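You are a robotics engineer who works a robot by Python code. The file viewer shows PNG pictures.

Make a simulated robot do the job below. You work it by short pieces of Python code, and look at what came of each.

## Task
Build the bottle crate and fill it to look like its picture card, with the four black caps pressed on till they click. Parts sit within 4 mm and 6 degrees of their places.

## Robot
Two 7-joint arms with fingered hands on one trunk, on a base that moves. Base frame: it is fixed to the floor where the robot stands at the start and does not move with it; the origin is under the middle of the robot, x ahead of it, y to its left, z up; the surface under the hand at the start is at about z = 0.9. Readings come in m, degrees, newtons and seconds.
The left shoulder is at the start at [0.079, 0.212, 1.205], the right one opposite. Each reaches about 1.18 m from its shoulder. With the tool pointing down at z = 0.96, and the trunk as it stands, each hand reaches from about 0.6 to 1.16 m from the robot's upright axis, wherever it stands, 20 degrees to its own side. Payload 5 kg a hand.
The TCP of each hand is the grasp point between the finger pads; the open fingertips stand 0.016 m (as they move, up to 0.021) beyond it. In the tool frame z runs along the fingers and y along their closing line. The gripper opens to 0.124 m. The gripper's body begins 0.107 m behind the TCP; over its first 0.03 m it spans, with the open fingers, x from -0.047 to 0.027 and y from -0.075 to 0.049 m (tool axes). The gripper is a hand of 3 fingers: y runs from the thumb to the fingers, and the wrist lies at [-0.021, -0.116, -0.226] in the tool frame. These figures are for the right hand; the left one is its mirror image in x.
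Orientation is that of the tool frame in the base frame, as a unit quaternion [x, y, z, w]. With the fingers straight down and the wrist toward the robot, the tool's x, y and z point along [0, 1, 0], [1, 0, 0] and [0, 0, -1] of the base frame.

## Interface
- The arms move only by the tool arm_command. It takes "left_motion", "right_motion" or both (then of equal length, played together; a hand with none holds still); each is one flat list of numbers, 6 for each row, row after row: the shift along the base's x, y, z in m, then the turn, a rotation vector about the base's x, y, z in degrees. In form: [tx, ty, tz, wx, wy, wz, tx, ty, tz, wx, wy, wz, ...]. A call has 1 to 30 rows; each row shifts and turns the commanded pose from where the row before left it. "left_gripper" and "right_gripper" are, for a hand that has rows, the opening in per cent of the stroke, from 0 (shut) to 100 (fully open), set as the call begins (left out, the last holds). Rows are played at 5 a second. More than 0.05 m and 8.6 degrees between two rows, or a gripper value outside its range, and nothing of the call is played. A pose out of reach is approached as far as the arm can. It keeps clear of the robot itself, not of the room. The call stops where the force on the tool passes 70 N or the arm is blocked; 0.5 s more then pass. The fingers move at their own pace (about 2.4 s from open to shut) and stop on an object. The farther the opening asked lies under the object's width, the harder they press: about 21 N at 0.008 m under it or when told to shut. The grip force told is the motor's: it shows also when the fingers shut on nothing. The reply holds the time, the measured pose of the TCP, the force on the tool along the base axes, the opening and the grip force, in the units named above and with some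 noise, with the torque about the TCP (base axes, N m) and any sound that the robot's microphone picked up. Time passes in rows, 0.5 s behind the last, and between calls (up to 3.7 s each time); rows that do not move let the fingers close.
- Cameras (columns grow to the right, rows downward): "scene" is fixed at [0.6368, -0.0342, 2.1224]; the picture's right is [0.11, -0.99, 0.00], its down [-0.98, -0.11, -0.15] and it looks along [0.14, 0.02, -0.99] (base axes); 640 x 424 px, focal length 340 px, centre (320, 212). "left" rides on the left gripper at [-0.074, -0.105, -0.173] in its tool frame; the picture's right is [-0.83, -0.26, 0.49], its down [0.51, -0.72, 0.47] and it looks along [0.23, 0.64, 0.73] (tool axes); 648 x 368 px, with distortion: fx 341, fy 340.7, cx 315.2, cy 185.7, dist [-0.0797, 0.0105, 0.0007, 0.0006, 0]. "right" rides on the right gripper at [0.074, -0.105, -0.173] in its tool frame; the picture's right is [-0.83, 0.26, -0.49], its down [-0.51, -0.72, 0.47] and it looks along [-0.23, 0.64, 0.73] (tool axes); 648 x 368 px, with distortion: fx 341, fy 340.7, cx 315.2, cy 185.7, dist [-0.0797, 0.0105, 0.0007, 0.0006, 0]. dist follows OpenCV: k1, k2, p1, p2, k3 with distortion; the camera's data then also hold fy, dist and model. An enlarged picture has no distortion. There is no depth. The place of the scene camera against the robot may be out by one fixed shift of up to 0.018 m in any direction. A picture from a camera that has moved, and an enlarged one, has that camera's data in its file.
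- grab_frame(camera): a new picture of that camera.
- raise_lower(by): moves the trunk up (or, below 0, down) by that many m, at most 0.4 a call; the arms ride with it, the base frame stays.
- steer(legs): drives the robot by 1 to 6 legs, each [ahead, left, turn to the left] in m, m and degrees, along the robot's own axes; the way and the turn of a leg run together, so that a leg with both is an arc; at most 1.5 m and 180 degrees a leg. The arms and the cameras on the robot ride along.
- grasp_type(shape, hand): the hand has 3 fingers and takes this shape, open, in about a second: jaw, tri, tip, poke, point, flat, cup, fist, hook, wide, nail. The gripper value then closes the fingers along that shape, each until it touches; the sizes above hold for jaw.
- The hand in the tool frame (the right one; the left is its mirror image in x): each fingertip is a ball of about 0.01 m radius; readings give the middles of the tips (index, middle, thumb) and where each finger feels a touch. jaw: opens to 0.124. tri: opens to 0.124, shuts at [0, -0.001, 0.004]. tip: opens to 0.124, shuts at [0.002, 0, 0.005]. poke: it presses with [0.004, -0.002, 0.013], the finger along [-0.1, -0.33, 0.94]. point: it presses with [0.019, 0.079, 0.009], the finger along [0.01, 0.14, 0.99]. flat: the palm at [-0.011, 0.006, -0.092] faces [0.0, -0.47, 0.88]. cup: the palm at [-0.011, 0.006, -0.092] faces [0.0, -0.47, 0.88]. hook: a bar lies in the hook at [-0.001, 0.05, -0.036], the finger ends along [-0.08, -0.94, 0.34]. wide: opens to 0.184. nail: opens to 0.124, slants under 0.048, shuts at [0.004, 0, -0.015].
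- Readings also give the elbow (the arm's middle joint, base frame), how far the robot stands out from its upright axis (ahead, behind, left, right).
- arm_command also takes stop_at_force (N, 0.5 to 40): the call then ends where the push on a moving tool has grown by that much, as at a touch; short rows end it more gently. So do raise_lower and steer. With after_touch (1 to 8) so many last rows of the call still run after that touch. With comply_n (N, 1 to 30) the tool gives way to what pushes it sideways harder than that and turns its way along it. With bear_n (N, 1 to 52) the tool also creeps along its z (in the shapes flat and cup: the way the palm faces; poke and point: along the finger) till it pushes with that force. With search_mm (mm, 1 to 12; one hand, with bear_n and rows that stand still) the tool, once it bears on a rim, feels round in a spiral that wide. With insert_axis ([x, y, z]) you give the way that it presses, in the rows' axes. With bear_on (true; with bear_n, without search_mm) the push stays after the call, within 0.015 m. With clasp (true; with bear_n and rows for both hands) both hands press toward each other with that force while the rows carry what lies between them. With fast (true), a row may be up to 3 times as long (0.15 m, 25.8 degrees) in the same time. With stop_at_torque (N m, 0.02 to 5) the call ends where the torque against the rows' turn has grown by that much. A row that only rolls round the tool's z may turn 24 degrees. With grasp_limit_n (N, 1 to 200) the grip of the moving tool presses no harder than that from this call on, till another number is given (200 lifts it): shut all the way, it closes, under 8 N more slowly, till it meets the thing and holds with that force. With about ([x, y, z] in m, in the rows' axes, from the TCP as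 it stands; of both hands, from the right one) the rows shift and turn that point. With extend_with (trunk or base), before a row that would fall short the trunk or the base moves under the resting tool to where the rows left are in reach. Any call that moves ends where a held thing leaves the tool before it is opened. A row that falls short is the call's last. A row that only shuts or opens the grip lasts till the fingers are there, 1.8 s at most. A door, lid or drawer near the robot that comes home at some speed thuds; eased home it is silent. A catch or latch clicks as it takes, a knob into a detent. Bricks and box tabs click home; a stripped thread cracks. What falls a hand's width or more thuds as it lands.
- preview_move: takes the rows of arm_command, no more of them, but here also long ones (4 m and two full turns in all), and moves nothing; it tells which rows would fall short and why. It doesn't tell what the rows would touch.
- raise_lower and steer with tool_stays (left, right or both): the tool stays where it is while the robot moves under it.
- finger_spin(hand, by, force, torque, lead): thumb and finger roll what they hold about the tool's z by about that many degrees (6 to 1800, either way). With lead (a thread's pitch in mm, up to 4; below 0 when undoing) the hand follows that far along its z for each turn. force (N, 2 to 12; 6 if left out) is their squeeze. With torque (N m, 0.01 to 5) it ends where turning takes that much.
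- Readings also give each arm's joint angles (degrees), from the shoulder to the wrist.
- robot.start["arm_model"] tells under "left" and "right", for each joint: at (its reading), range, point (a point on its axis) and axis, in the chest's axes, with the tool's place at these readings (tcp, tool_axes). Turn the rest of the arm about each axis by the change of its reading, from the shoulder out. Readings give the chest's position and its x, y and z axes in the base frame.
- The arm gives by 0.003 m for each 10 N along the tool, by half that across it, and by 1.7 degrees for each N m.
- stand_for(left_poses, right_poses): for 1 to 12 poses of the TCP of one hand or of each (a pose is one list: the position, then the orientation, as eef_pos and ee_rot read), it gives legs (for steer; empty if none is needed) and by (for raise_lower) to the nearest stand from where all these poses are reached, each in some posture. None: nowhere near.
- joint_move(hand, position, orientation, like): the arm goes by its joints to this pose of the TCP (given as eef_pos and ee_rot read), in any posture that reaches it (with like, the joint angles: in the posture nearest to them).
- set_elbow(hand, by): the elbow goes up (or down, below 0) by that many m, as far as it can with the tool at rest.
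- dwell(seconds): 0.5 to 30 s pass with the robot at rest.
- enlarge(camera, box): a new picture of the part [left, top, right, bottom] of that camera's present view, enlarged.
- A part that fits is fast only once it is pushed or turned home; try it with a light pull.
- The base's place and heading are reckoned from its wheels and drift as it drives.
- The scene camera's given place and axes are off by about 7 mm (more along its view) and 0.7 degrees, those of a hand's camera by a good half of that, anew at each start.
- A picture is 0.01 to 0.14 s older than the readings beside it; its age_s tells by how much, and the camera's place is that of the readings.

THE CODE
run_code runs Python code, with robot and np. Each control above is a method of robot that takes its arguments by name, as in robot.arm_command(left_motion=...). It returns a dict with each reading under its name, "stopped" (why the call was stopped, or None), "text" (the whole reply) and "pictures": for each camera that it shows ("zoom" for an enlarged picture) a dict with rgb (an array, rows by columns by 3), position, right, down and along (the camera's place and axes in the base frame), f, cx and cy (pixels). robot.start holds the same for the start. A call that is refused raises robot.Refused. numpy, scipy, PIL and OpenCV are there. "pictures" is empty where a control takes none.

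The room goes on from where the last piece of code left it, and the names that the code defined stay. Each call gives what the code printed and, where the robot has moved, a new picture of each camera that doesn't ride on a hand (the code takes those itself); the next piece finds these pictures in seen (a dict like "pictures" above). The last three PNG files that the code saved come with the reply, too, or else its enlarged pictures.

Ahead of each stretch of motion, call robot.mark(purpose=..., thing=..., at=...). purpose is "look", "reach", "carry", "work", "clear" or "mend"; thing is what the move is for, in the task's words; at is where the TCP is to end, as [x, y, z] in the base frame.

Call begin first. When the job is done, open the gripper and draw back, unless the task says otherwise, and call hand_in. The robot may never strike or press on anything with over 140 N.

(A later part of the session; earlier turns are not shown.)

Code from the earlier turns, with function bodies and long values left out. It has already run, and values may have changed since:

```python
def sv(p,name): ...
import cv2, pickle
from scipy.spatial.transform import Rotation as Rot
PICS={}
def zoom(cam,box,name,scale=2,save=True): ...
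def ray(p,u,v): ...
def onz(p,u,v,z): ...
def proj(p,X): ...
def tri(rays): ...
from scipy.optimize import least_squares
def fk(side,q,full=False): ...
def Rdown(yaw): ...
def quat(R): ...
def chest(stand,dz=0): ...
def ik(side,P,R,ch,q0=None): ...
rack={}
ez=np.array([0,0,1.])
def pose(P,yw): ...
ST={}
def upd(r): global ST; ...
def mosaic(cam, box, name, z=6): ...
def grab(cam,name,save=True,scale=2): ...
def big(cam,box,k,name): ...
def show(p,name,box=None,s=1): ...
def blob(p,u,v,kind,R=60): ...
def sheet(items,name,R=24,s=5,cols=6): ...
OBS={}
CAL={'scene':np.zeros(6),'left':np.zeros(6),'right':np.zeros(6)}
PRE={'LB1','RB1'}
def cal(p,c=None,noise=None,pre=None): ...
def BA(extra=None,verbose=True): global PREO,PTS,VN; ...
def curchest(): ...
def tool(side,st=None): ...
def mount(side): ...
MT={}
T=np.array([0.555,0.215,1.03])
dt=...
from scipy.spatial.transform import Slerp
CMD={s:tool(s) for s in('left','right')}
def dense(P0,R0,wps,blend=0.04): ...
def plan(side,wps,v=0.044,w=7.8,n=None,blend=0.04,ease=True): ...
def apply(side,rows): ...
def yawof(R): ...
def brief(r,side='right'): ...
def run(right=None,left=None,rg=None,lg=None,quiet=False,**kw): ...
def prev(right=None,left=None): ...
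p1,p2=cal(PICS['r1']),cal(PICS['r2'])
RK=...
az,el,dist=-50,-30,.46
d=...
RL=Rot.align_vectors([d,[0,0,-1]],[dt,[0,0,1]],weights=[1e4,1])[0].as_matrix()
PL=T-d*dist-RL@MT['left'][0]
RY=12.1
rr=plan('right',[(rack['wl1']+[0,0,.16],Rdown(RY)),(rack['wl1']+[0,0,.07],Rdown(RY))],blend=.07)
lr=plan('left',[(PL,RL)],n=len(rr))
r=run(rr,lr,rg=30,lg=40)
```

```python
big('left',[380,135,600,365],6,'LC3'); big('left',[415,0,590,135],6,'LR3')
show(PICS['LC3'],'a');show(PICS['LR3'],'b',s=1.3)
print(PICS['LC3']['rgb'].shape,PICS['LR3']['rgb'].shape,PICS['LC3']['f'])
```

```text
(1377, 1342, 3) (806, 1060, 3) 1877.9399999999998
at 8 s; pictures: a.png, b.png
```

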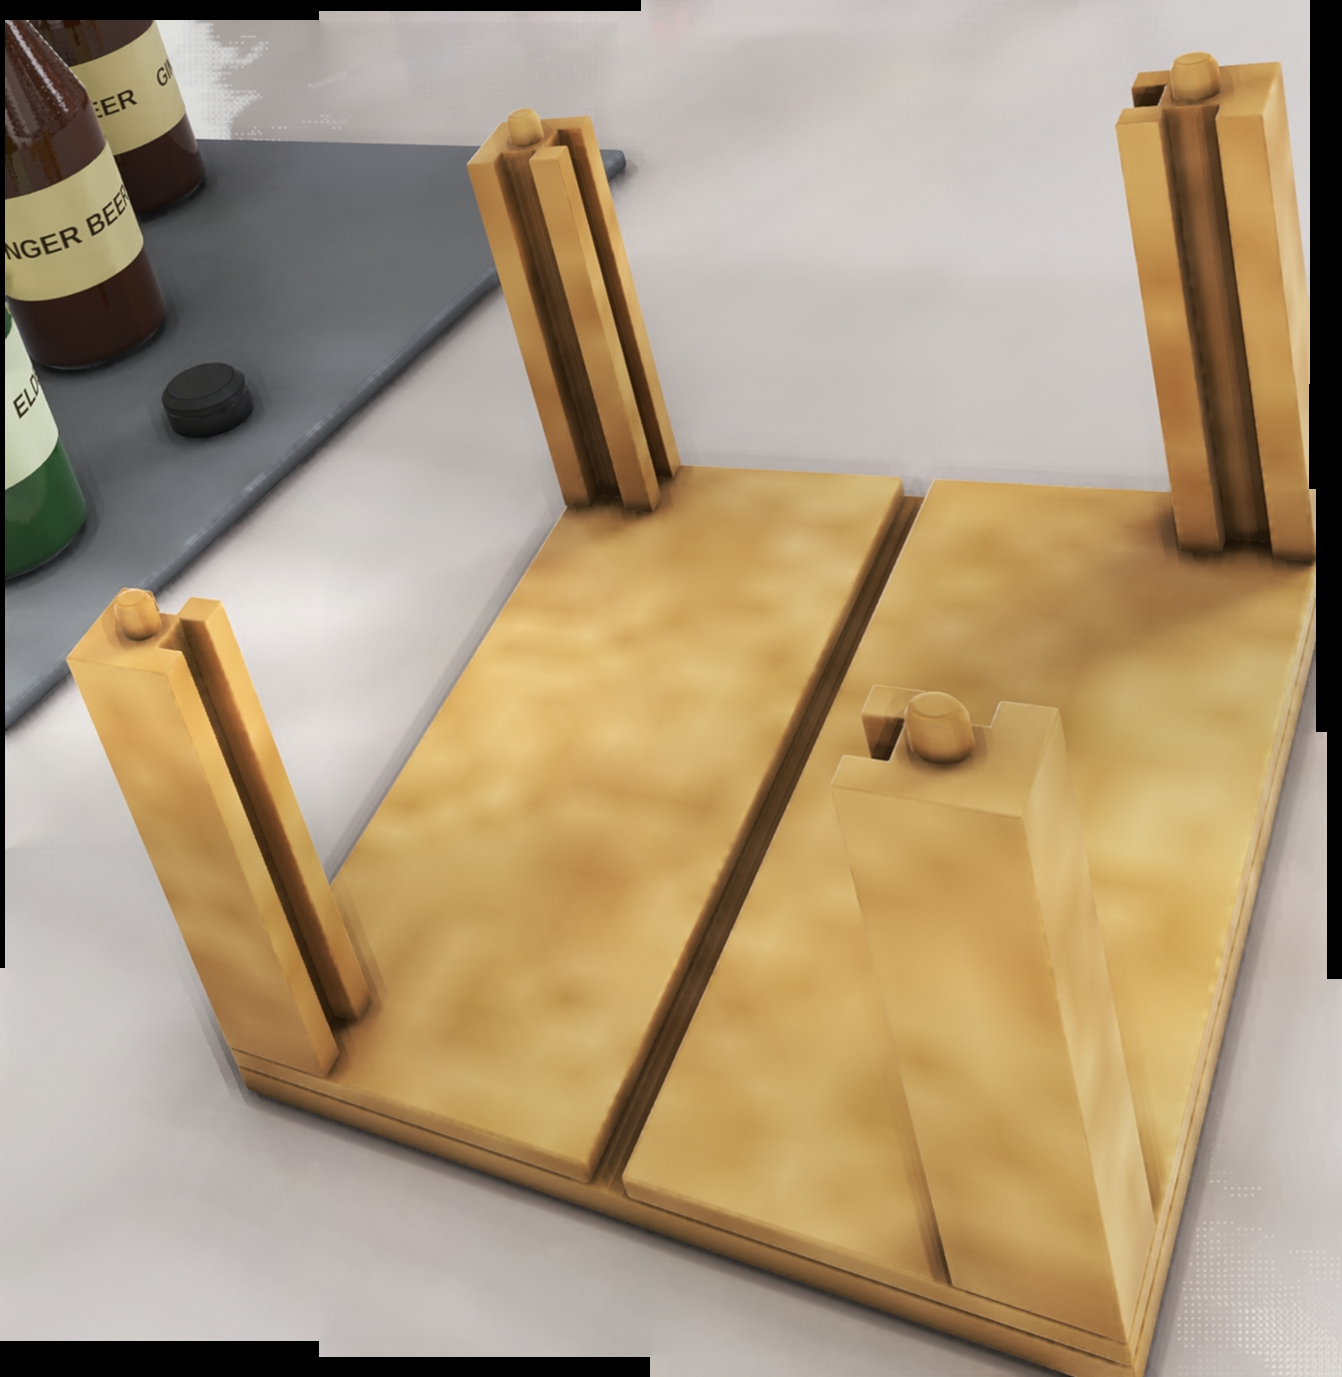

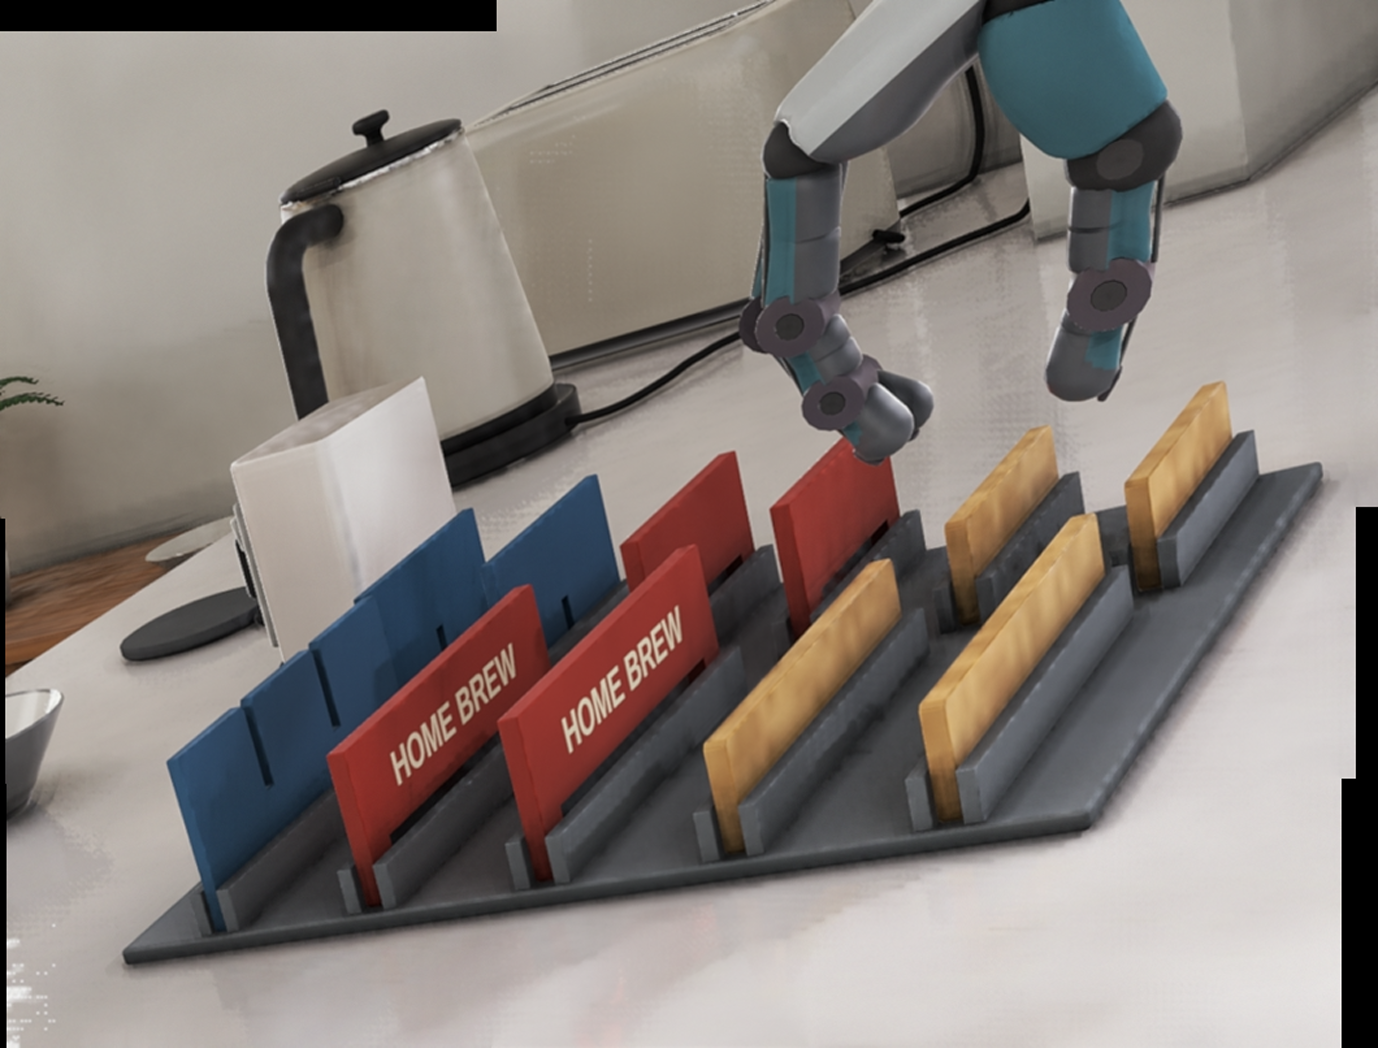

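```python
k=1/1.3;k2=1/.6
cor={'LC3':dict(pFLo=(67,659),pFLn=(167,673),pFLi=(220,601),pNLf=(831,786),pNLo=(1021,817),pNLr=(1059,709),pNLi=(873,685),pFRl=(468,163),pFRi=(565,147),pFRn=(591,117),pNRi=(1116,124),pNRl=(1262,113),pNRo=(1280,62),gRf=(900,478),gRn=(933,480),c4=(205,384)),
'SB2':{n:(a/2,b/2) for n,(a,b) in dict(pFLo=(136,211),pFLn=(143,299),pFLi=(229,288),pNLf=(183,739),pNLo=(192,832),pNLr=(276,820),pNLi=(269,729),pFRl=(904,104),pFRi=(913,193),pFRn=(1000,184),pFRo=(993,93),pNRi=(967,629),pNRl=(976,719),pNRo=(1064,708),gRf=(1076,370),gRn=(1079,394)).items()},
'LR3':{n:(a*k,b*k) for n,(a,b) in dict(rl1=(498,719),rl2=(327,754),bl=(166,760),rl1r=(696,545),rl2r=(530,585),rs2r=(735,452),bs1r=(597,475),bs2r=(471,508),rFL=(123,953),rNL=(1090,814)).items()},
'RB3':dict(rl1=(789,335),rl2=(855,236),bl=(917,135),kBR=(1083,116),rNL=(429,868)),
'SB1':{n:(a*k2,b*k2) for n,(a,b) in dict(rl1r=(980,657),rl2r=(969,589),rs2r=(1131,606),bs1r=(1126,543),bs2r=(1114,484)).items()}}
items=[(vw,n,uv) for vw,d in cor.items() for n,uv in d.items()]
sheet(items,'a',R=14,s=6,cols=9)
items=[]
for n,(u,v) in dict(g3=(131,449),g1=(50,421),b3=(194,373),g2=(146,341),b2=(229,324)).items():
    c,h=blob(PICS['LB3'],u,v,'gold',R=30); OBS[('LB3',n)]=c; items.append(('LB3',n,c,h))
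sheet(items,'b',R=30,s=4)
```

```text
at 8 s; pictures: a.png, b.png
```

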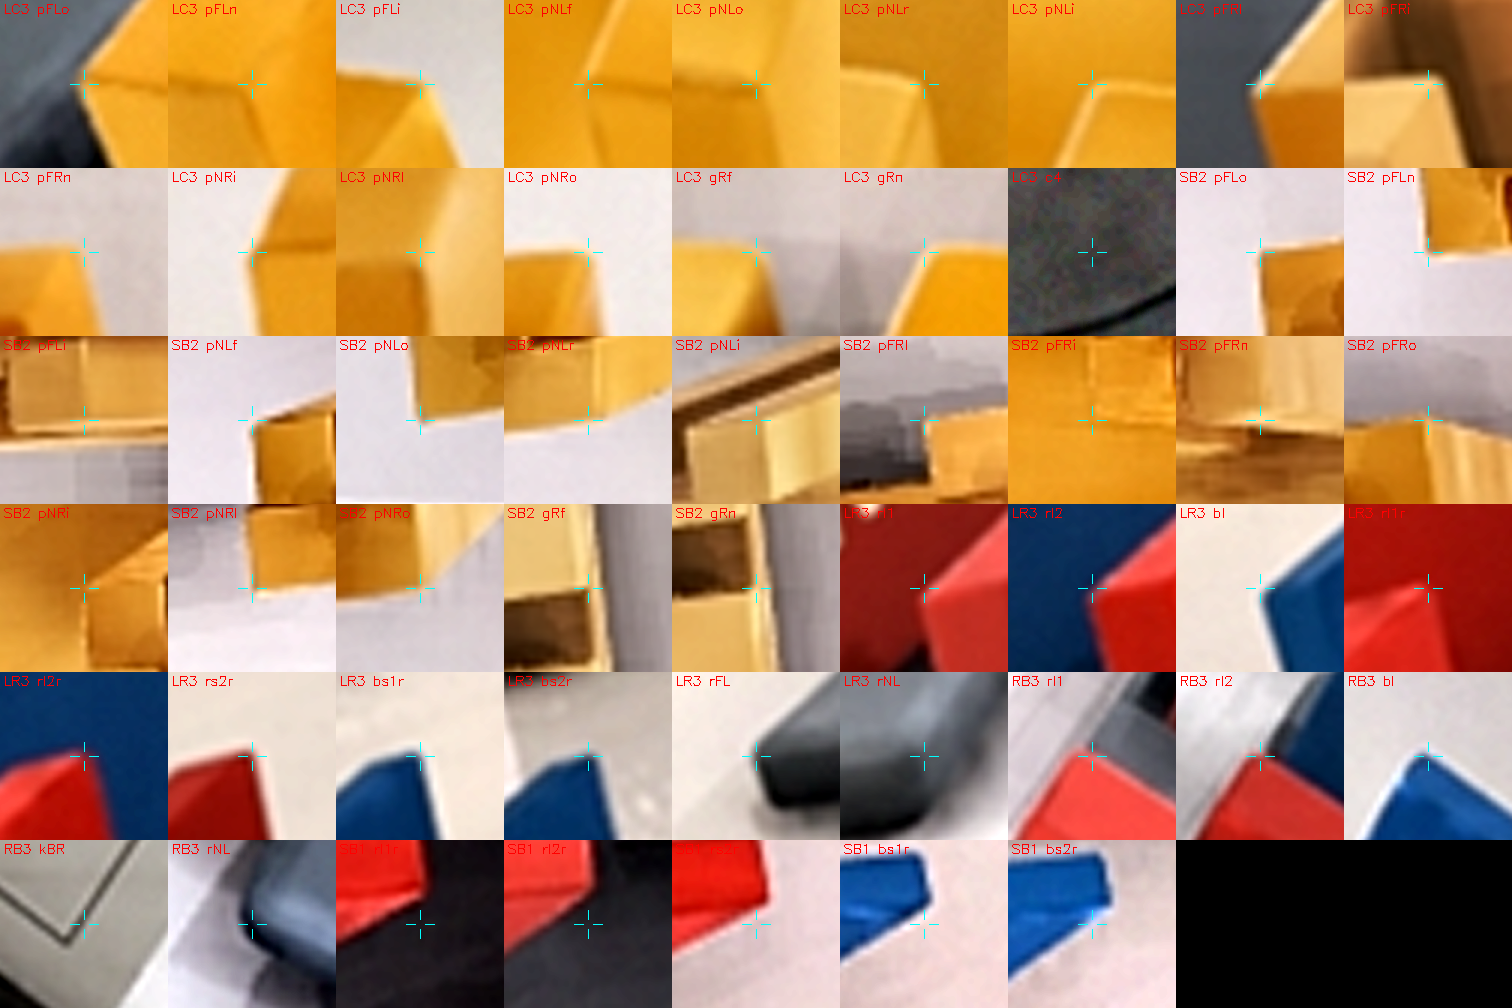

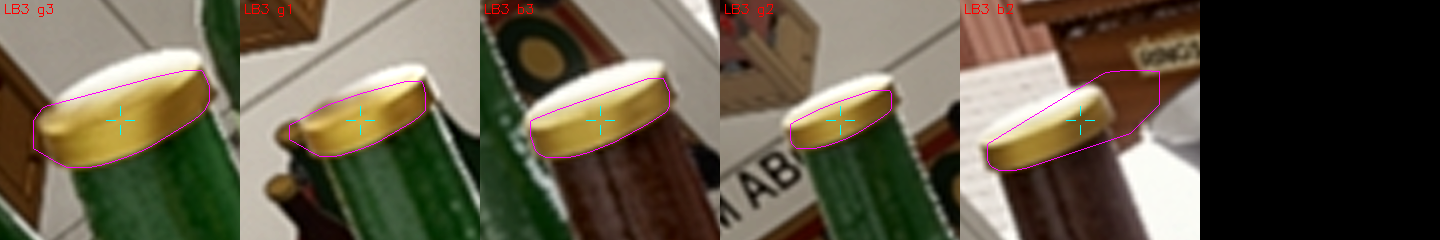

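```python
for n,d in dict(g3=(1.7,-2.8),g1=(1.7,-2.2),b3=(0,-2.8),g2=(.2,-2),b2=(-8,2)).items(): OBS[('LB3',n)]=tuple(np.add(OBS[('LB3',n)],d))
cf={'LC3':dict(pFLo=(-.7,-1.7),pFLn=(-1.3,1),pFLi=(0,-1),pNLf=(0,-1.3),pNLo=(.7,.3),pNLr=(0,-1),pNLi=(-.5,-.5),pFRl=(-1,1),pFRi=(2,-1.3),pFRn=(-.7,-1.3),pNRi=(-.7,0),pNRl=(0,1.3),pNRo=(1,-.3),gRf=(1,-1),gRn=(0,-1)),
'SB2':dict(pFLo=(-.3,0),pFLi=(0,.5),pNLf=(0,.5),pNLo=(-.5,.3),pNLr=(1,-.3),pNLi=(1,0),pFRl=(.3,0),pFRi=(.3,0),pFRn=(.5,0),pFRo=(0,-.3),pNRl=(0,.3),gRn=(-.5,.5)),
'LR3':dict(rl1=(-.3,1.7),rl2=(-.7,1.5),bl=(0,1),rl1r=(.5,-.7),rl2r=(-.3,-1),rs2r=(0,-1.2),bs1r=(-.3,-1),bs2r=(.5,0)),
'RB3':dict(rl1=(-1.7,-1),rl2=(-.3,0),bl=(-.7,-.5),kBR=(-3,3)),
'SB1':dict(rl1r=(1,-5.5),rl2r=(1,-7),rs2r=(2,-5),bs1r=(1.5,-4),bs2r=(3,-3.5))}
for vw,d in cor.items():
    for n,uv in d.items():
        e=cf[vw].get(n,(0,0)); OBS[(vw,n)]=(uv[0]+e[0],uv[1]+e[1])
def vkey(v): return (PICS[v]['cam'],PICS[v]['st']['t'])
GROUPS=[(['b1','b2','b3','g1','g2','g3'],.0004),(['c1','c2','c3','c4'],.0003),(['mNR','mNL','mFL','mFR'],.0006),(['wl1','wl2'],.0003),(['rl1','rl2','rl1r','rl2r','rs2r'],.0003),(['bs1r','bs2r'],.0003),
 (['pFLo','pFLn','pFLi','pNLf','pNLo','pNLr','pNLi','pFRl','pFRi','pFRn','pFRo','pNRi','pNRl','pNRo'],.0003)]
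def BA(extra=None,verbose=1):
    global PTS,VN,PREO
    views=sorted({v for v,n in OBS}); names=sorted({n for v,n in OBS}); names=[n for n in names if sum(1 for v,m in OBS if m==n)>1]
    hv=sorted({vkey(v) for v in views if PICS[v]['cam']!='scene'})
    X0=np.array([tri([ray(cal(PICS[v]),*OBS[(v,n)]) for v in views if (v,n) in OBS])[0] for n in names])
    idx={v:[i for i,n in enumerate(names) if (v,n) in OBS] for v in views}
    uv={v:np.array([OBS[(v,names[i])] for i in idx[v]]) for v in views}
    sg={v:np.array([2.5 if names[i][0] in 'm' or names[i] in('rFL','rNL') else 1. for i in idx[v]]) for v in views}
    def un(x): return dict(scene=x[0:6],left=x[6:12],right=x[12:18]),x[18:21],{v:x[21+6*i:27+6*i] for i,v in enumerate(hv)},x[21+6*len(hv):].reshape(-1,3)
    def f(x,det=False):
        C,pre,N,X=un(x); R=[];D={}
        for v in views:
            q=cal(PICS[v],C[PICS[v]['cam']],N.get(vkey(v)),pre if v in PRE else None)
            e=proj(q,X[idx[v]])-uv[v]; D[v]=e; R.append((e/sg[v][:,None]).ravel())
        R+=[C['scene']/([.012]*3+[.012]*3),C['left']/([.003]*3+[.006]*3),C['right']/([.003]*3+[.006]*3),pre/[.01,.01,.02]]
        R+=[N[v]/([.0006]*3+[.002]*3) for v in hv]
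        P=dict(zip(names,X))
        for grp,s in GROUPS:
            z=np.array([P[n][2] for n in grp if n in P]); R.append((z-z.mean())/s)
        if extra: R.append(extra(C,P))
        return D if det else np.concatenate(R)
    x0=np.r_[CAL['scene'],CAL['left'],CAL['right'],np.zeros(3+6*len(hv)),X0.ravel()]
    s=least_squares(f,x0,x_scale=1e-3,loss='soft_l1',f_scale=2); C,pre,N,X=un(s.x)
    cov=np.linalg.inv(s.jac.T@s.jac); sd=np.sqrt(np.diag(cov))
    CAL.update({k:v.copy() for k,v in C.items()}); PTS=dict(zip(names,X)); VN=N; PREO=pre
    if verbose:
        for i,k in enumerate(C): print(k,(C[k][:3]*1e3).round(1),np.degrees(C[k][3:]).round(2),'+-',(sd[6*i:6*i+3]*1e3).round(1),np.degrees(sd[6*i+3:6*i+6]).round(2))
        print('pre',pre); D=f(s.x,True)
        for v in views:
            n_=N.get(vkey(v)); print(v,'rms',np.sqrt((D[v]**2).mean()).round(2),'' if n_ is None else ((n_[:3]*1e3).round(1),np.degrees(n_[3:]).round(2)),[(names[i],e.round(1)) for i,e in zip(idx[v],D[v]) if np.abs(e).max()>2.2])
        sp=sd[21+6*len(hv):].reshape(-1,3)
        if verbose>1:
            for n,x_,s_ in zip(names,X,sp): print(n,x_,(s_*1e3).round(1))
BA(verbose=2)
```

```text
scene [-12.8   3.1  -6.2] [-0.41 -0.05 -0.16] +- [3.1 3.  3.4] [0.14 0.12 0.13]
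left [-4.9  0.4  4.6] [ 0.07 -0.17 -0.42] +- [2.1 1.6 1.6] [0.12 0.13 0.12]
right [-0.1  2.2 -0.3] [ 0.1  -0.24  0.08] +- [2.1 2.3 1.9] [0.14 0.14 0.14]
pre [-0.0048  0.0008  0.0089]
LB1 rms 0.5 (array([-0.1, -0. , -0.2]), array([-0.02,  0.06,  0.02])) []
LB2 rms 0.68 (array([-0.1,  0. , -0. ]), array([0.01, 0.05, 0.01])) []
LB3 rms 0.34 (array([0.2, 0.1, 0.2]), array([-0.09, -0.09,  0.01])) []
LC3 rms 0.68 (array([0.2, 0.1, 0.2]), array([-0.09, -0.09,  0.01])) [('c4', array([-2.8, -0.4])), ('pFRi', array([-0.4,  2.3]))]
LR3 rms 0.33 (array([0.2, 0.1, 0.2]), array([-0.09, -0.09,  0.01])) []
RB1 rms 0.51 (array([ 0. ,  0. , -0.1]), array([ 0.06,  0.07, -0.02])) []
RB2 rms 0.51 (array([-0.2, -0.1,  0.1]), array([ 0.01, -0.07,  0.1 ])) []
RB3 rms 0.43 (array([ 0.1, -0.1, -0.1]), array([-0.  , -0.01, -0.06])) []
SB1 rms 0.49  [('rNL', array([2.3, 1. ]))]
SB2 rms 1.37  [('pFRi', array([7.3, 0.8]))]
b1 [1.0731 0.251  1.0915] [1.7 1.9 2.3]
b2 [0.9606 0.0095 1.0916] [1.7 1.9 2.2]
b3 [0.8856 0.1134 1.0916] [1.5 1.8 2.2]
bl [ 1.0516 -0.2615  0.9879] [2.3 2.3 2.3]
bs1r [ 1.0799 -0.6135  0.9818] [3.  3.1 2.5]
bs2r [ 1.1384 -0.6002  0.9818] [3.1 3.1 2.5]
c1 [1.0721 0.1717 0.922 ] [1.8 2.  2.3]
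c2 [0.9801 0.1262 0.9221] [1.7 1.9 2.3]
c3 [0.922  0.2645 0.922 ] [1.5 1.8 2.3]
c4 [0.7945 0.1434 0.922 ] [1.4 1.7 2.3]
g1 [0.9883 0.1891 1.0915] [1.6 1.8 2.2]
g2 [1.0702 0.0219 1.0915] [1.9 2.  2.2]
g3 [0.8122 0.2301 1.0917] [1.2 1.6 2.2]
gRf [0.5767 0.1096 0.9143] [1.4 1.7 2.2]
gRn [0.5695 0.1081 0.9144] [1.4 1.7 2.2]
kBL [1.2655 0.1193 0.9119] [2.6 2.3 3. ]
kBM [ 1.3042 -0.0782  0.9104] [3.  2.5 3.4]
kBR [ 1.3422 -0.2757  0.9112] [3.1 2.8 2.9]
kC [ 1.3676 -0.0656  1.0258] [3.  2.5 3.1]
kML [1.3307 0.1317 1.025 ] [2.6 2.4 2.7]
mFL [1.1015 0.3253 0.9057] [2.3 2.3 2.7]
mFR [ 1.1249 -0.0329  0.9057] [2.6 2.4 2.7]
mNL [0.7428 0.3017 0.9057] [1.4 1.8 2.7]
mNR [ 0.7658 -0.0566  0.9057] [1.7 2.  2.7]
pFLi [0.5771 0.3245 1.0279] [1.2 1.5 2.2]
pFLn [0.5712 0.3469 1.0277] [1.2 1.5 2.2]
pFLo [0.5942 0.3528 1.0277] [1.2 1.5 2.2]
pFRi [0.6228 0.1423 1.0286] [1.4 1.8 2.2]
pFRl [0.6459 0.1521 1.0277] [1.3 1.6 2.2]
pFRn [0.6284 0.1239 1.0278] [1.3 1.7 2.2]
pFRo [0.6518 0.1291 1.0278] [1.3 1.6 2.2]
pNLf [0.4593 0.3178 1.0278] [1.2 1.5 2.2]
pNLi [0.4653 0.2954 1.0279] [1.2 1.6 2.2]
pNLo [0.4363 0.312  1.0278] [1.3 1.6 2.2]
pNLr [0.4422 0.2894 1.0279] [1.3 1.6 2.2]
pNRi [0.5113 0.1172 1.0277] [1.3 1.7 2.2]
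pNRl [0.4883 0.1114 1.0278] [1.4 1.7 2.2]
pNRo [0.494  0.0889 1.0277] [1.4 1.8 2.2]
rFL [ 1.094  -0.2482  0.9059] [2.8 2.7 2.8]
rNL [ 0.7424 -0.3254  0.9061] [2.  2.3 2.5]
rl1 [ 0.9195 -0.2917  0.9762] [2.1 2.3 2.3]
rl1r [ 0.9532 -0.481   0.9761] [2.6 2.7 2.3]
rl2 [ 0.9863 -0.2774  0.9761] [2.2 2.3 2.3]
rl2r [ 1.0203 -0.4665  0.9762] [2.6 2.7 2.3]
rs2r [ 1.0197 -0.6242  0.9761] [2.9 3.1 2.3]
wl1 [ 0.7867 -0.321   0.9511] [2.2 2.4 3.1]
wl2 [ 0.8538 -0.307   0.9511] [2.2 2.4 3.1]
at 8 s; pictures: none, as the robot has not moved
```

```python
del OBS[('SB2','pFRi')]; BA(verbose=0)
def cv(name):
    p=PICS[name]; return cal(p,noise=VN.get(vkey(name)) if 'st' in p and p['cam']!='scene' else None,pre=PREO if name in PRE else None)
def rect(p,O,U,V,w,h,res,grid=0.005,enh=True):
    """view of the plane O+u*U+v*V; u runs right, v up; res m per px"""
    us=(np.arange(int(2*w/res))+.5)*res-w; vs=h-(np.arange(int(2*h/res))+.5)*res
    X=O+us[None,:,None]*U+vs[:,None,None]*V; uv=proj(p,X.reshape(-1,3)).reshape(len(vs),len(us),2).astype(np.float32)-.5
    c=cv2.remap(p['rgb'],uv[...,0],uv[...,1],cv2.INTER_CUBIC)
    if enh:
        lo,hi=np.percentile(c,0.5),np.percentile(c,99.5); c=np.clip((c-lo)*255./max(hi-lo,40),0,255).astype(np.uint8)
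    if grid:
        for a in np.arange(-int(w/grid),int(w/grid)+1)*grid:
            for b in np.arange(-int(h/grid),int(h/grid)+1)*grid:
                cv2.drawMarker(c,(int((a+w)/res),int((h-b)/res)),(255,0,255) if abs(a)<1e-9 or abs(b)<1e-9 else (0,160,255),cv2.MARKER_CROSS,5,1)
    return c
def cframe(c): 
    a=np.radians(c[2]); return np.array([c[0],c[1],0]),np.array([np.cos(a),np.sin(a),0]),np.array([-np.sin(a),np.cos(a),0])
sg=dict(pFLo=(1,1,0,0),pFLn=(1,1,1,0),pFLi=(1,1,1,1),pNLf=(-1,1,1,0),pNLo=(-1,1,0,0),pNLr=(-1,1,0,1),pNLi=(-1,1,1,1),pFRl=(1,-1,0,1),pFRn=(1,-1,1,0),pFRo=(1,-1,0,0),pNRi=(-1,-1,1,1),pNRl=(-1,-1,0,1),pNRo=(-1,-1,0,0))
def f(x):
    O,ex,ey=cframe(x); return np.concatenate([(O+ex*sx*(x[3]-i*x[5])+ey*sy*(x[4]-j*x[5])-PTS[n])[:2]*1e3 for n,(sx,sy,i,j) in sg.items()])
s=least_squares(f,[.545,.22,14,.08,.115,.024]); print(s.x,np.abs(s.fun).max()); CR=s.x[:3].copy(); HA,HB,PW=s.x[3:]; ZT=np.mean([PTS[n][2] for n in sg]); ZF=PTS['gRf'][2]; print(ZT,ZF)
O,ex,ey=cframe(CR)
rows_=[]
for vw in('LC3','SB2'):
    rows_.append(np.hstack([rect(cv(vw),O+ex*sx*(HA-PW/2)+ey*sy*(HB-PW/2)+ez*ZT,-ey,ex,.018,.018,.0001) for sx,sy in((1,1),(-1,1),(1,-1),(-1,-1))]))
show(np.vstack(rows_),'a')
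```

```text
[ 0.5441  0.2207 14.4456  0.0814  0.1154  0.0235] 0.5130286096949321
1.027712594775037 0.9143122136621353
at 8 s; pictures: a.png
```

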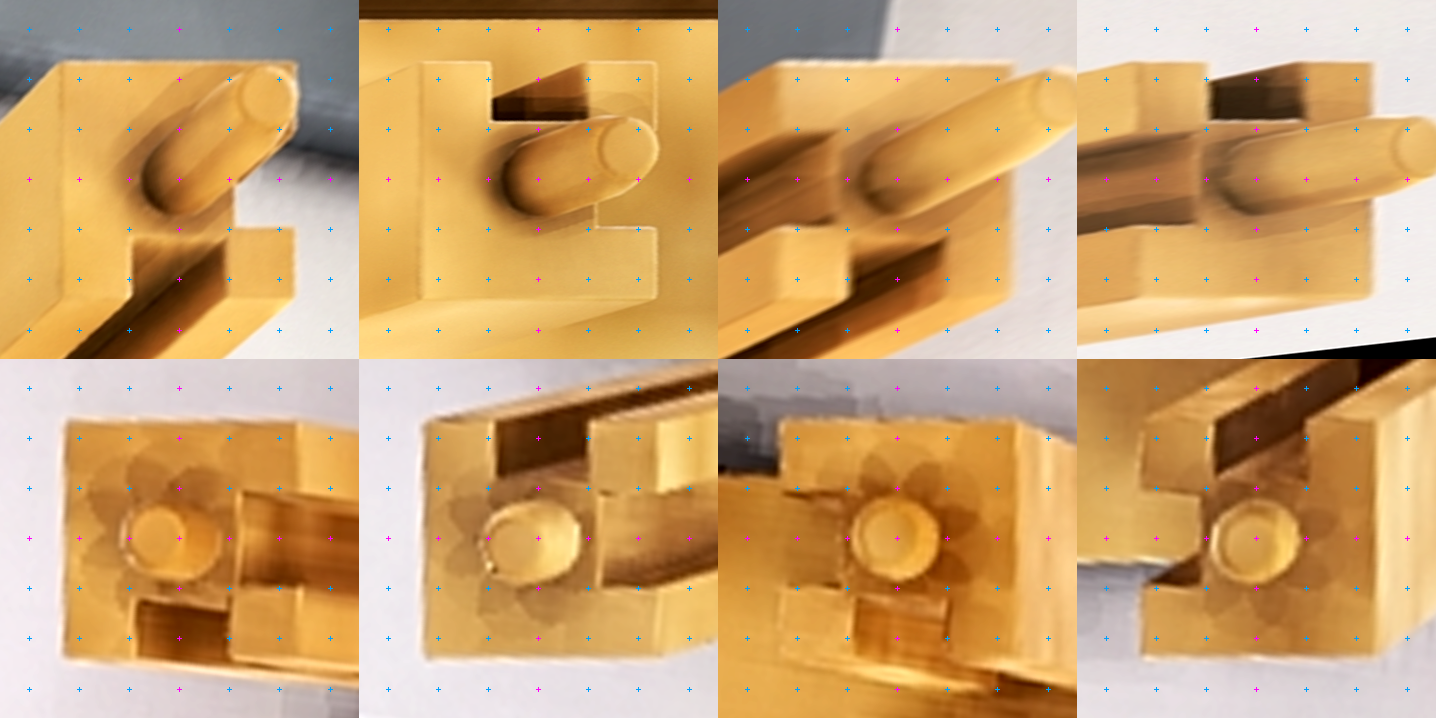

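```python
p1,p2=cal(PICS['r1']),cal(PICS['r2'])
ZR={'w':.9511,'r':.9761,'bl':.9879,'bs':.9818}
RYAW={}
for nm,(p,a,b,z) in RK.items():
    p=p2 if nm[0]=='w' else p1; z=ZR.get(nm[0]) or ZR[nm[:2]]
    A=onz(p,a[0]/2,a[1]/2,z);B=onz(p,b[0]/2,b[1]/2,z); rack[nm]=(A+B)/2; RYAW[nm]=np.degrees(np.arctan2(*(A-B)[[1,0]]))-90
    print(nm,rack[nm],round(np.linalg.norm(A-B),4),round(RYAW[nm],2))
P,R=tool('right')
c1=rect(cv('LR3'),P+R@[0.008,0,-0.03],-R[:,1],-R[:,2],.10,.08,.00025,grid=.01,enh=False)
rx=np.array([np.cos(np.radians(12.1)),np.sin(np.radians(12.1)),0]); ry=np.array([-rx[1],rx[0],0])
c2=rect(cv('RB3'),rack['wl1']+ry*.04,-ry,rx,.075,.08,.00025,grid=.01,enh=False)
show(np.hstack([c1,c2]),'a')
c3=rect(cv('LR3'),rack['wl2']+ry*.096+rx*.04,-rx,ez,.19,.06,.00025,grid=.01,enh=False); show(c3,'b')
```

```text
wl1 [ 0.8023 -0.4156  0.9511] 0.1923 12.62
wl2 [ 0.8694 -0.4016  0.9511] 0.191 12.26
ws1 [ 0.8329 -0.6019  0.9511] 0.1233 12.37
ws2 [ 0.8917 -0.5889  0.9511] 0.124 12.73
rl1 [ 0.9361 -0.3866  0.9761] 0.193 12.18
rl2 [ 1.0024 -0.3721  0.9761] 0.1929 12.27
rs1 [ 0.9505 -0.5762  0.9761] 0.1244 12.21
rs2 [ 1.0094 -0.5629  0.9761] 0.1243 12.29
bl [ 1.069  -0.3573  0.9879] 0.1962 12.31
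bs1 [ 1.0681 -0.5507  0.9818] 0.1282 12.17
bs2 [ 1.1267 -0.5372  0.9818] 0.1287 12.22
at 8 s; pictures: a.png, b.png
```

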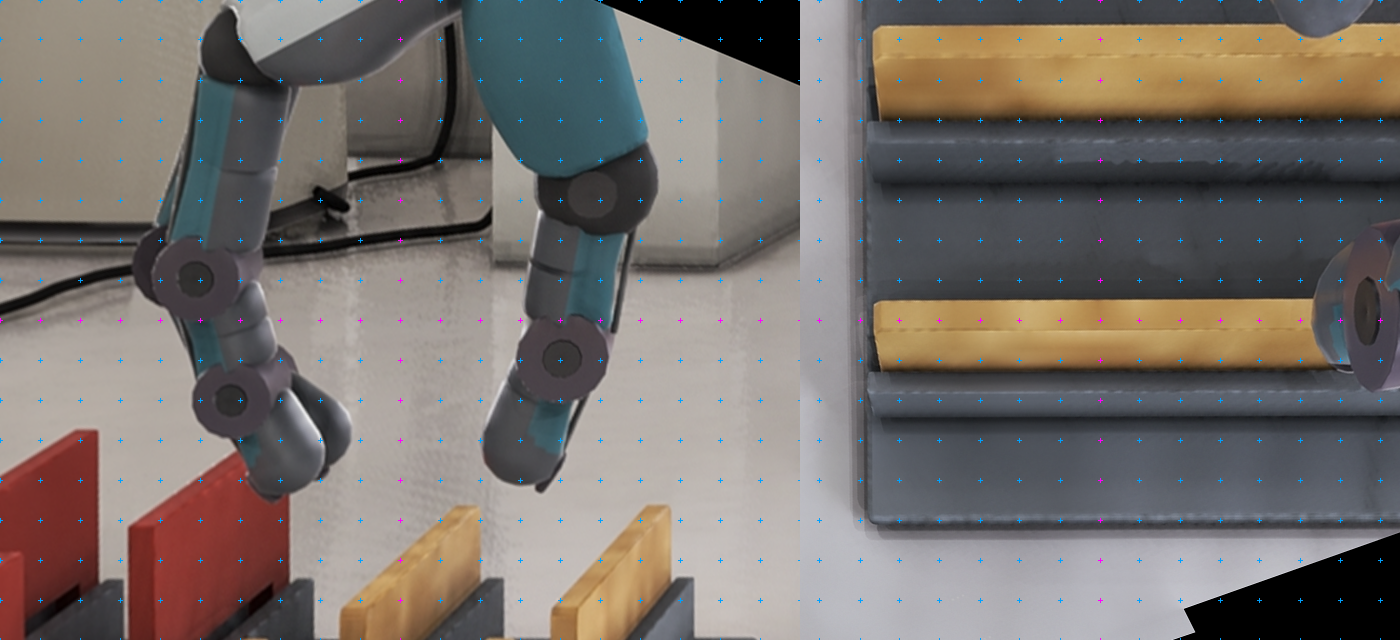

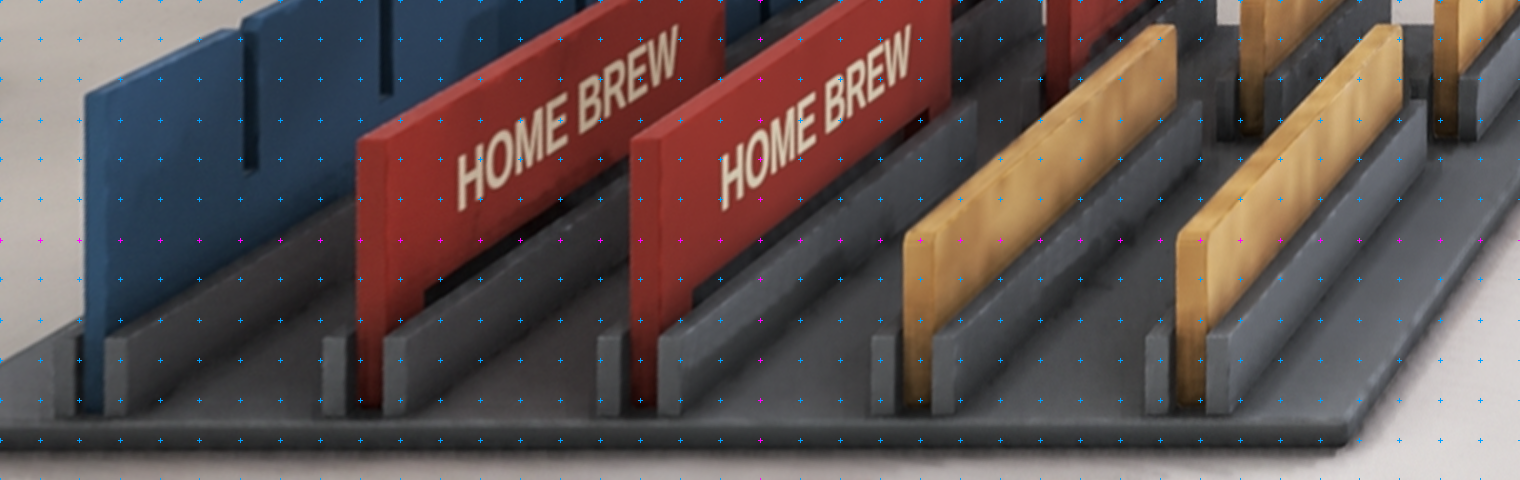

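```python
RY=12.25
rx=np.array([np.cos(np.radians(RY)),np.sin(np.radians(RY)),0]); ry=np.array([-rx[1],rx[0],0])
for n in('wl1','wl2','ws1','ws2'): rack[n]=rack[n]+rx*.0009
G=rack['wl1']*[1,1,0]+ez*.9445
robot.mark(purpose='reach',thing='long wooden side panel',at=[float(x) for x in G])
r=run(plan('right',[(G,Rdown(RY))],v=.03),rg=18)
print(r['right_fingertips'])
big('left',[470,0,580,110],6,'LR4')
P,R=tool('right')
c1=rect(cv('LR4'),P+R@[0.008,0,-0.03],-R[:,1],-R[:,2],.10,.08,.00025,grid=.01,enh=False)
r=run(np.zeros((1,6)),rg=0); print(r['right_fingertips'])
big('left',[470,0,580,110],6,'LR5')
P,R=tool('right')
c2=rect(cv('LR5'),P+R@[0.008,0,-0.03],-R[:,1],-R[:,2],.10,.08,.00025,grid=.01,enh=False)
show(np.hstack([c1,c2]),'a'); grab('right','b')
```

```text
right t 9.4 pos [ 0.8044 -0.4166  0.9445] err mm [ 1.2 -1.2  0. ] roterr [ 0.41 -0.04 -0.07] F [0.2, -0.2, -1.2] T [-0.02, -0.01, 0.04] w 0.0214 g 0.1 stopped None ["right joints allow a turn about the tool's z of: [310.0, -40.0]"]
[[0.0082, 0.0184, 0.0059], [-0.015, 0.0195, 0.0049], [0.0002, -0.0221, 0.0043]]
right t 11.2 pos [ 0.8046 -0.4166  0.9446] err mm [ 1.4 -1.2  0.1] roterr [ 0.41 -0.04 -0.07] F [-0.5, 0.4, 0.6] T [-0.01, -0.02, -0.01] w 0.005 g 20.6 stopped None ["right joints allow a turn about the tool's z of: [310.0, -40.0]"]
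[[0.0088, 0.0112, 0.0054], [-0.0164, 0.0123, 0.0046], [0.0006, -0.0111, 0.0036]]
at 11 s; pictures: scene, a.png, b.png
```

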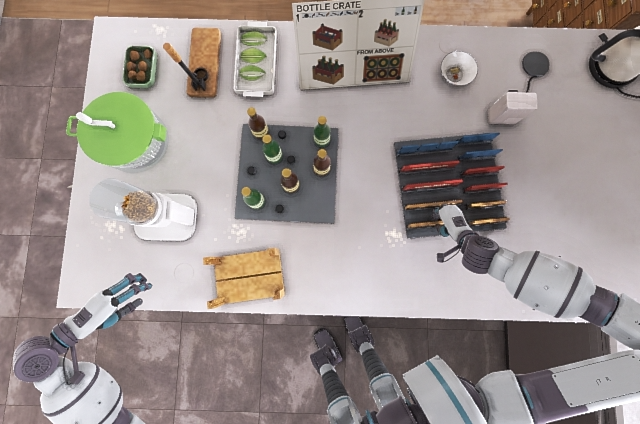

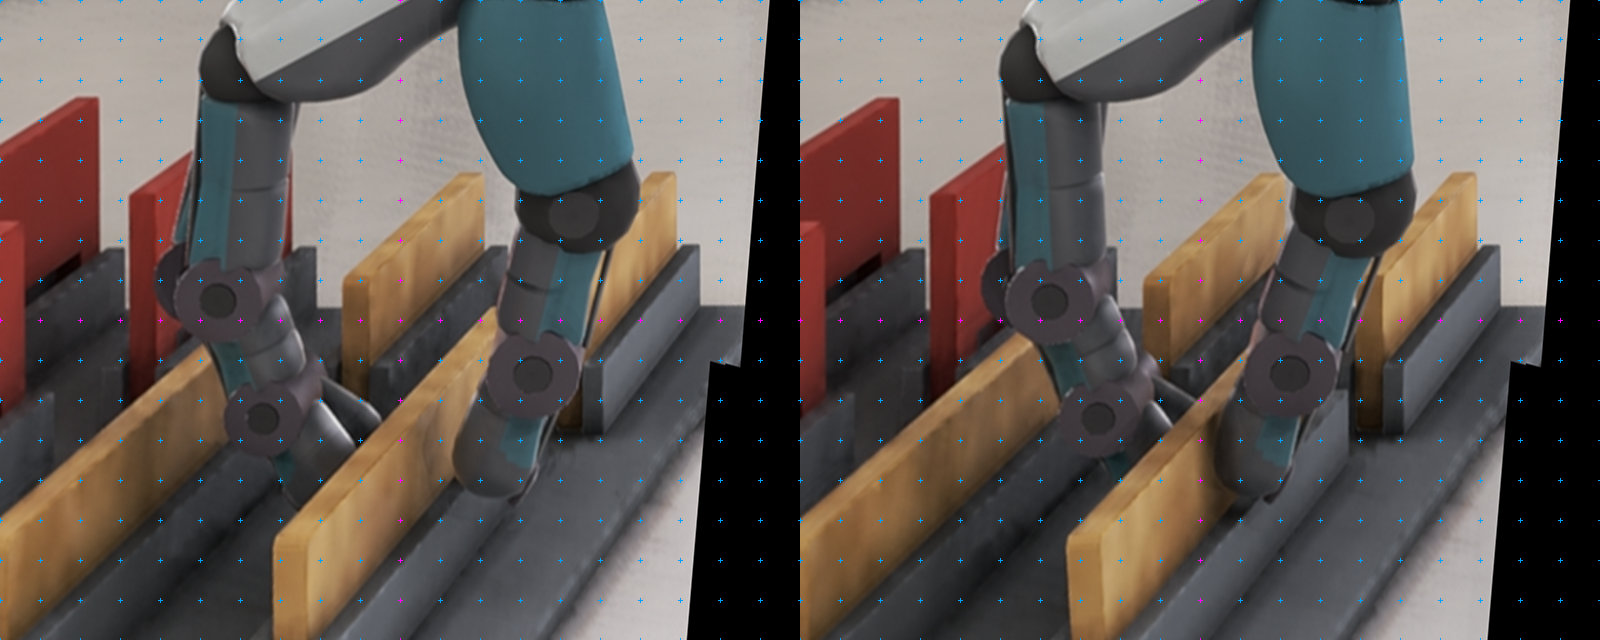

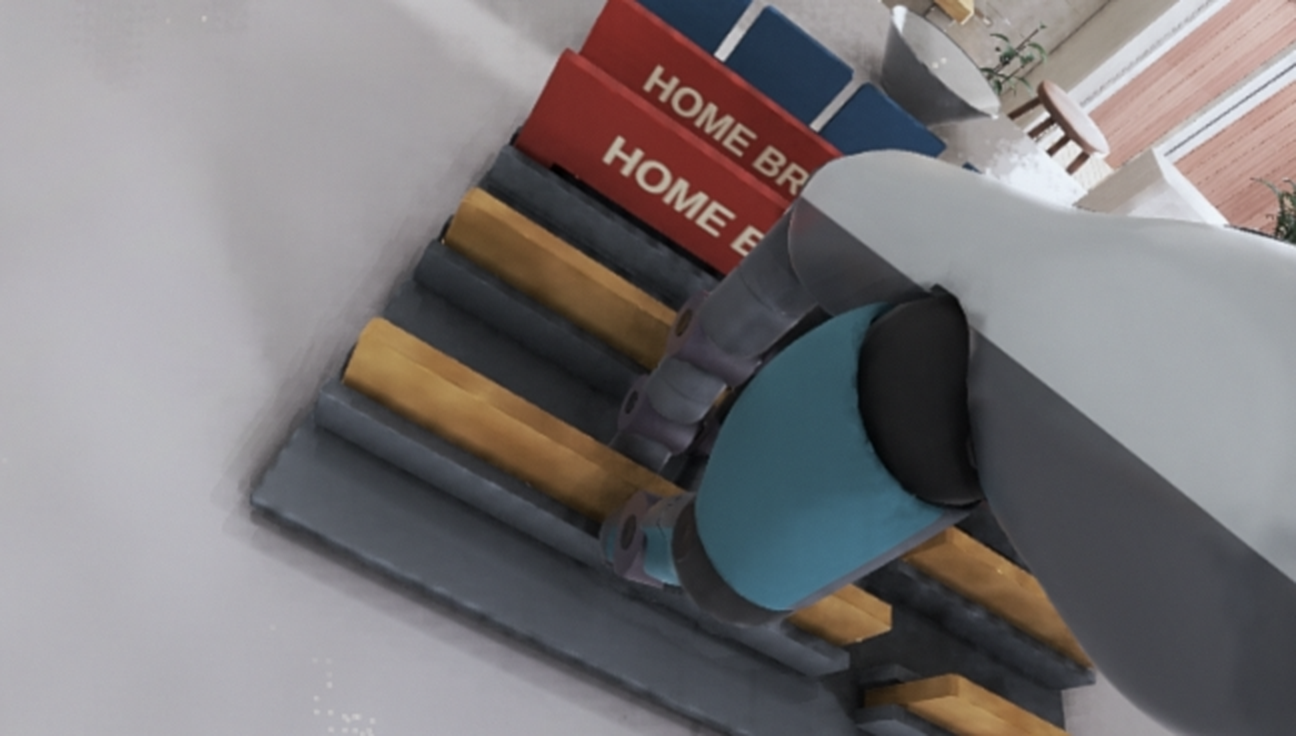

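```python
O,ex,ey=cframe(CR); PA=HA-PW/2; PB=HB-PW/2
Hh=O+ex*PA+ez*1.081
robot.mark(purpose='carry',thing='long wooden side panel',at=[float(x) for x in Hh*[1,1,0]+ez*.953])
P0=CMD['right'][0]
r=run(np.vstack([plan('right',[(P0+ez*.03,Rdown(RY))],n=2,ease=False)]),quiet=True) if False else None
rows=plan('right',[(P0+ez*.04,Rdown(RY)),(P0+ez*.16+[-.02,.08,0],Rdown(RY)),(Hh+ez*.04,Rdown(CR[2])),(Hh,Rdown(CR[2]))],blend=[.012,.08,.035])
print(rows[:4]); 
r=run(rows); print(r['right_fingertips'],r['right_joint angles'],r['right_elbow'],r['chest position'])
grab('left','a');grab('right','b')
```

```text
[[ 0.      0.      0.0174 -0.     -0.     -0.    ]
 [-0.0018  0.0071  0.0332 -0.     -0.      0.    ]
 [-0.006   0.0239  0.0358  0.      0.      0.    ]
 [-0.0065  0.0256  0.0344  0.      0.      0.    ]]
right t 12.7 pos [ 0.7934 -0.37    1.0463] err mm [ 181.9 -608.1  -34.7] roterr [ 0.41 -0.03 -2.27] F [0.2, -0.4, -0.2] T [0.01, 0.0, -0.01] w 0.005 g 21.4 stopped None ['right hand out of reach, approached as far as the arm can: row 4 (row 4: joint 4 at its end (1 is at the shoulder); short by 0.022 m and 0.0 degrees)', "right joints allow a turn about the tool's z of: [0.0, -40.0]"]
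[[0.0093, 0.0112, 0.0037], [-0.0164, 0.0123, 0.0046], [0.0006, -0.0111, 0.0036]] [78.0, 110.5, -72.4, 143.9, -130.3, 57.7, -107.2] [0.5026, -0.8047, 1.3929] [0.2041, -0.1939, 1.3199]
at 13 s; pictures: scene, a.png, b.png
```

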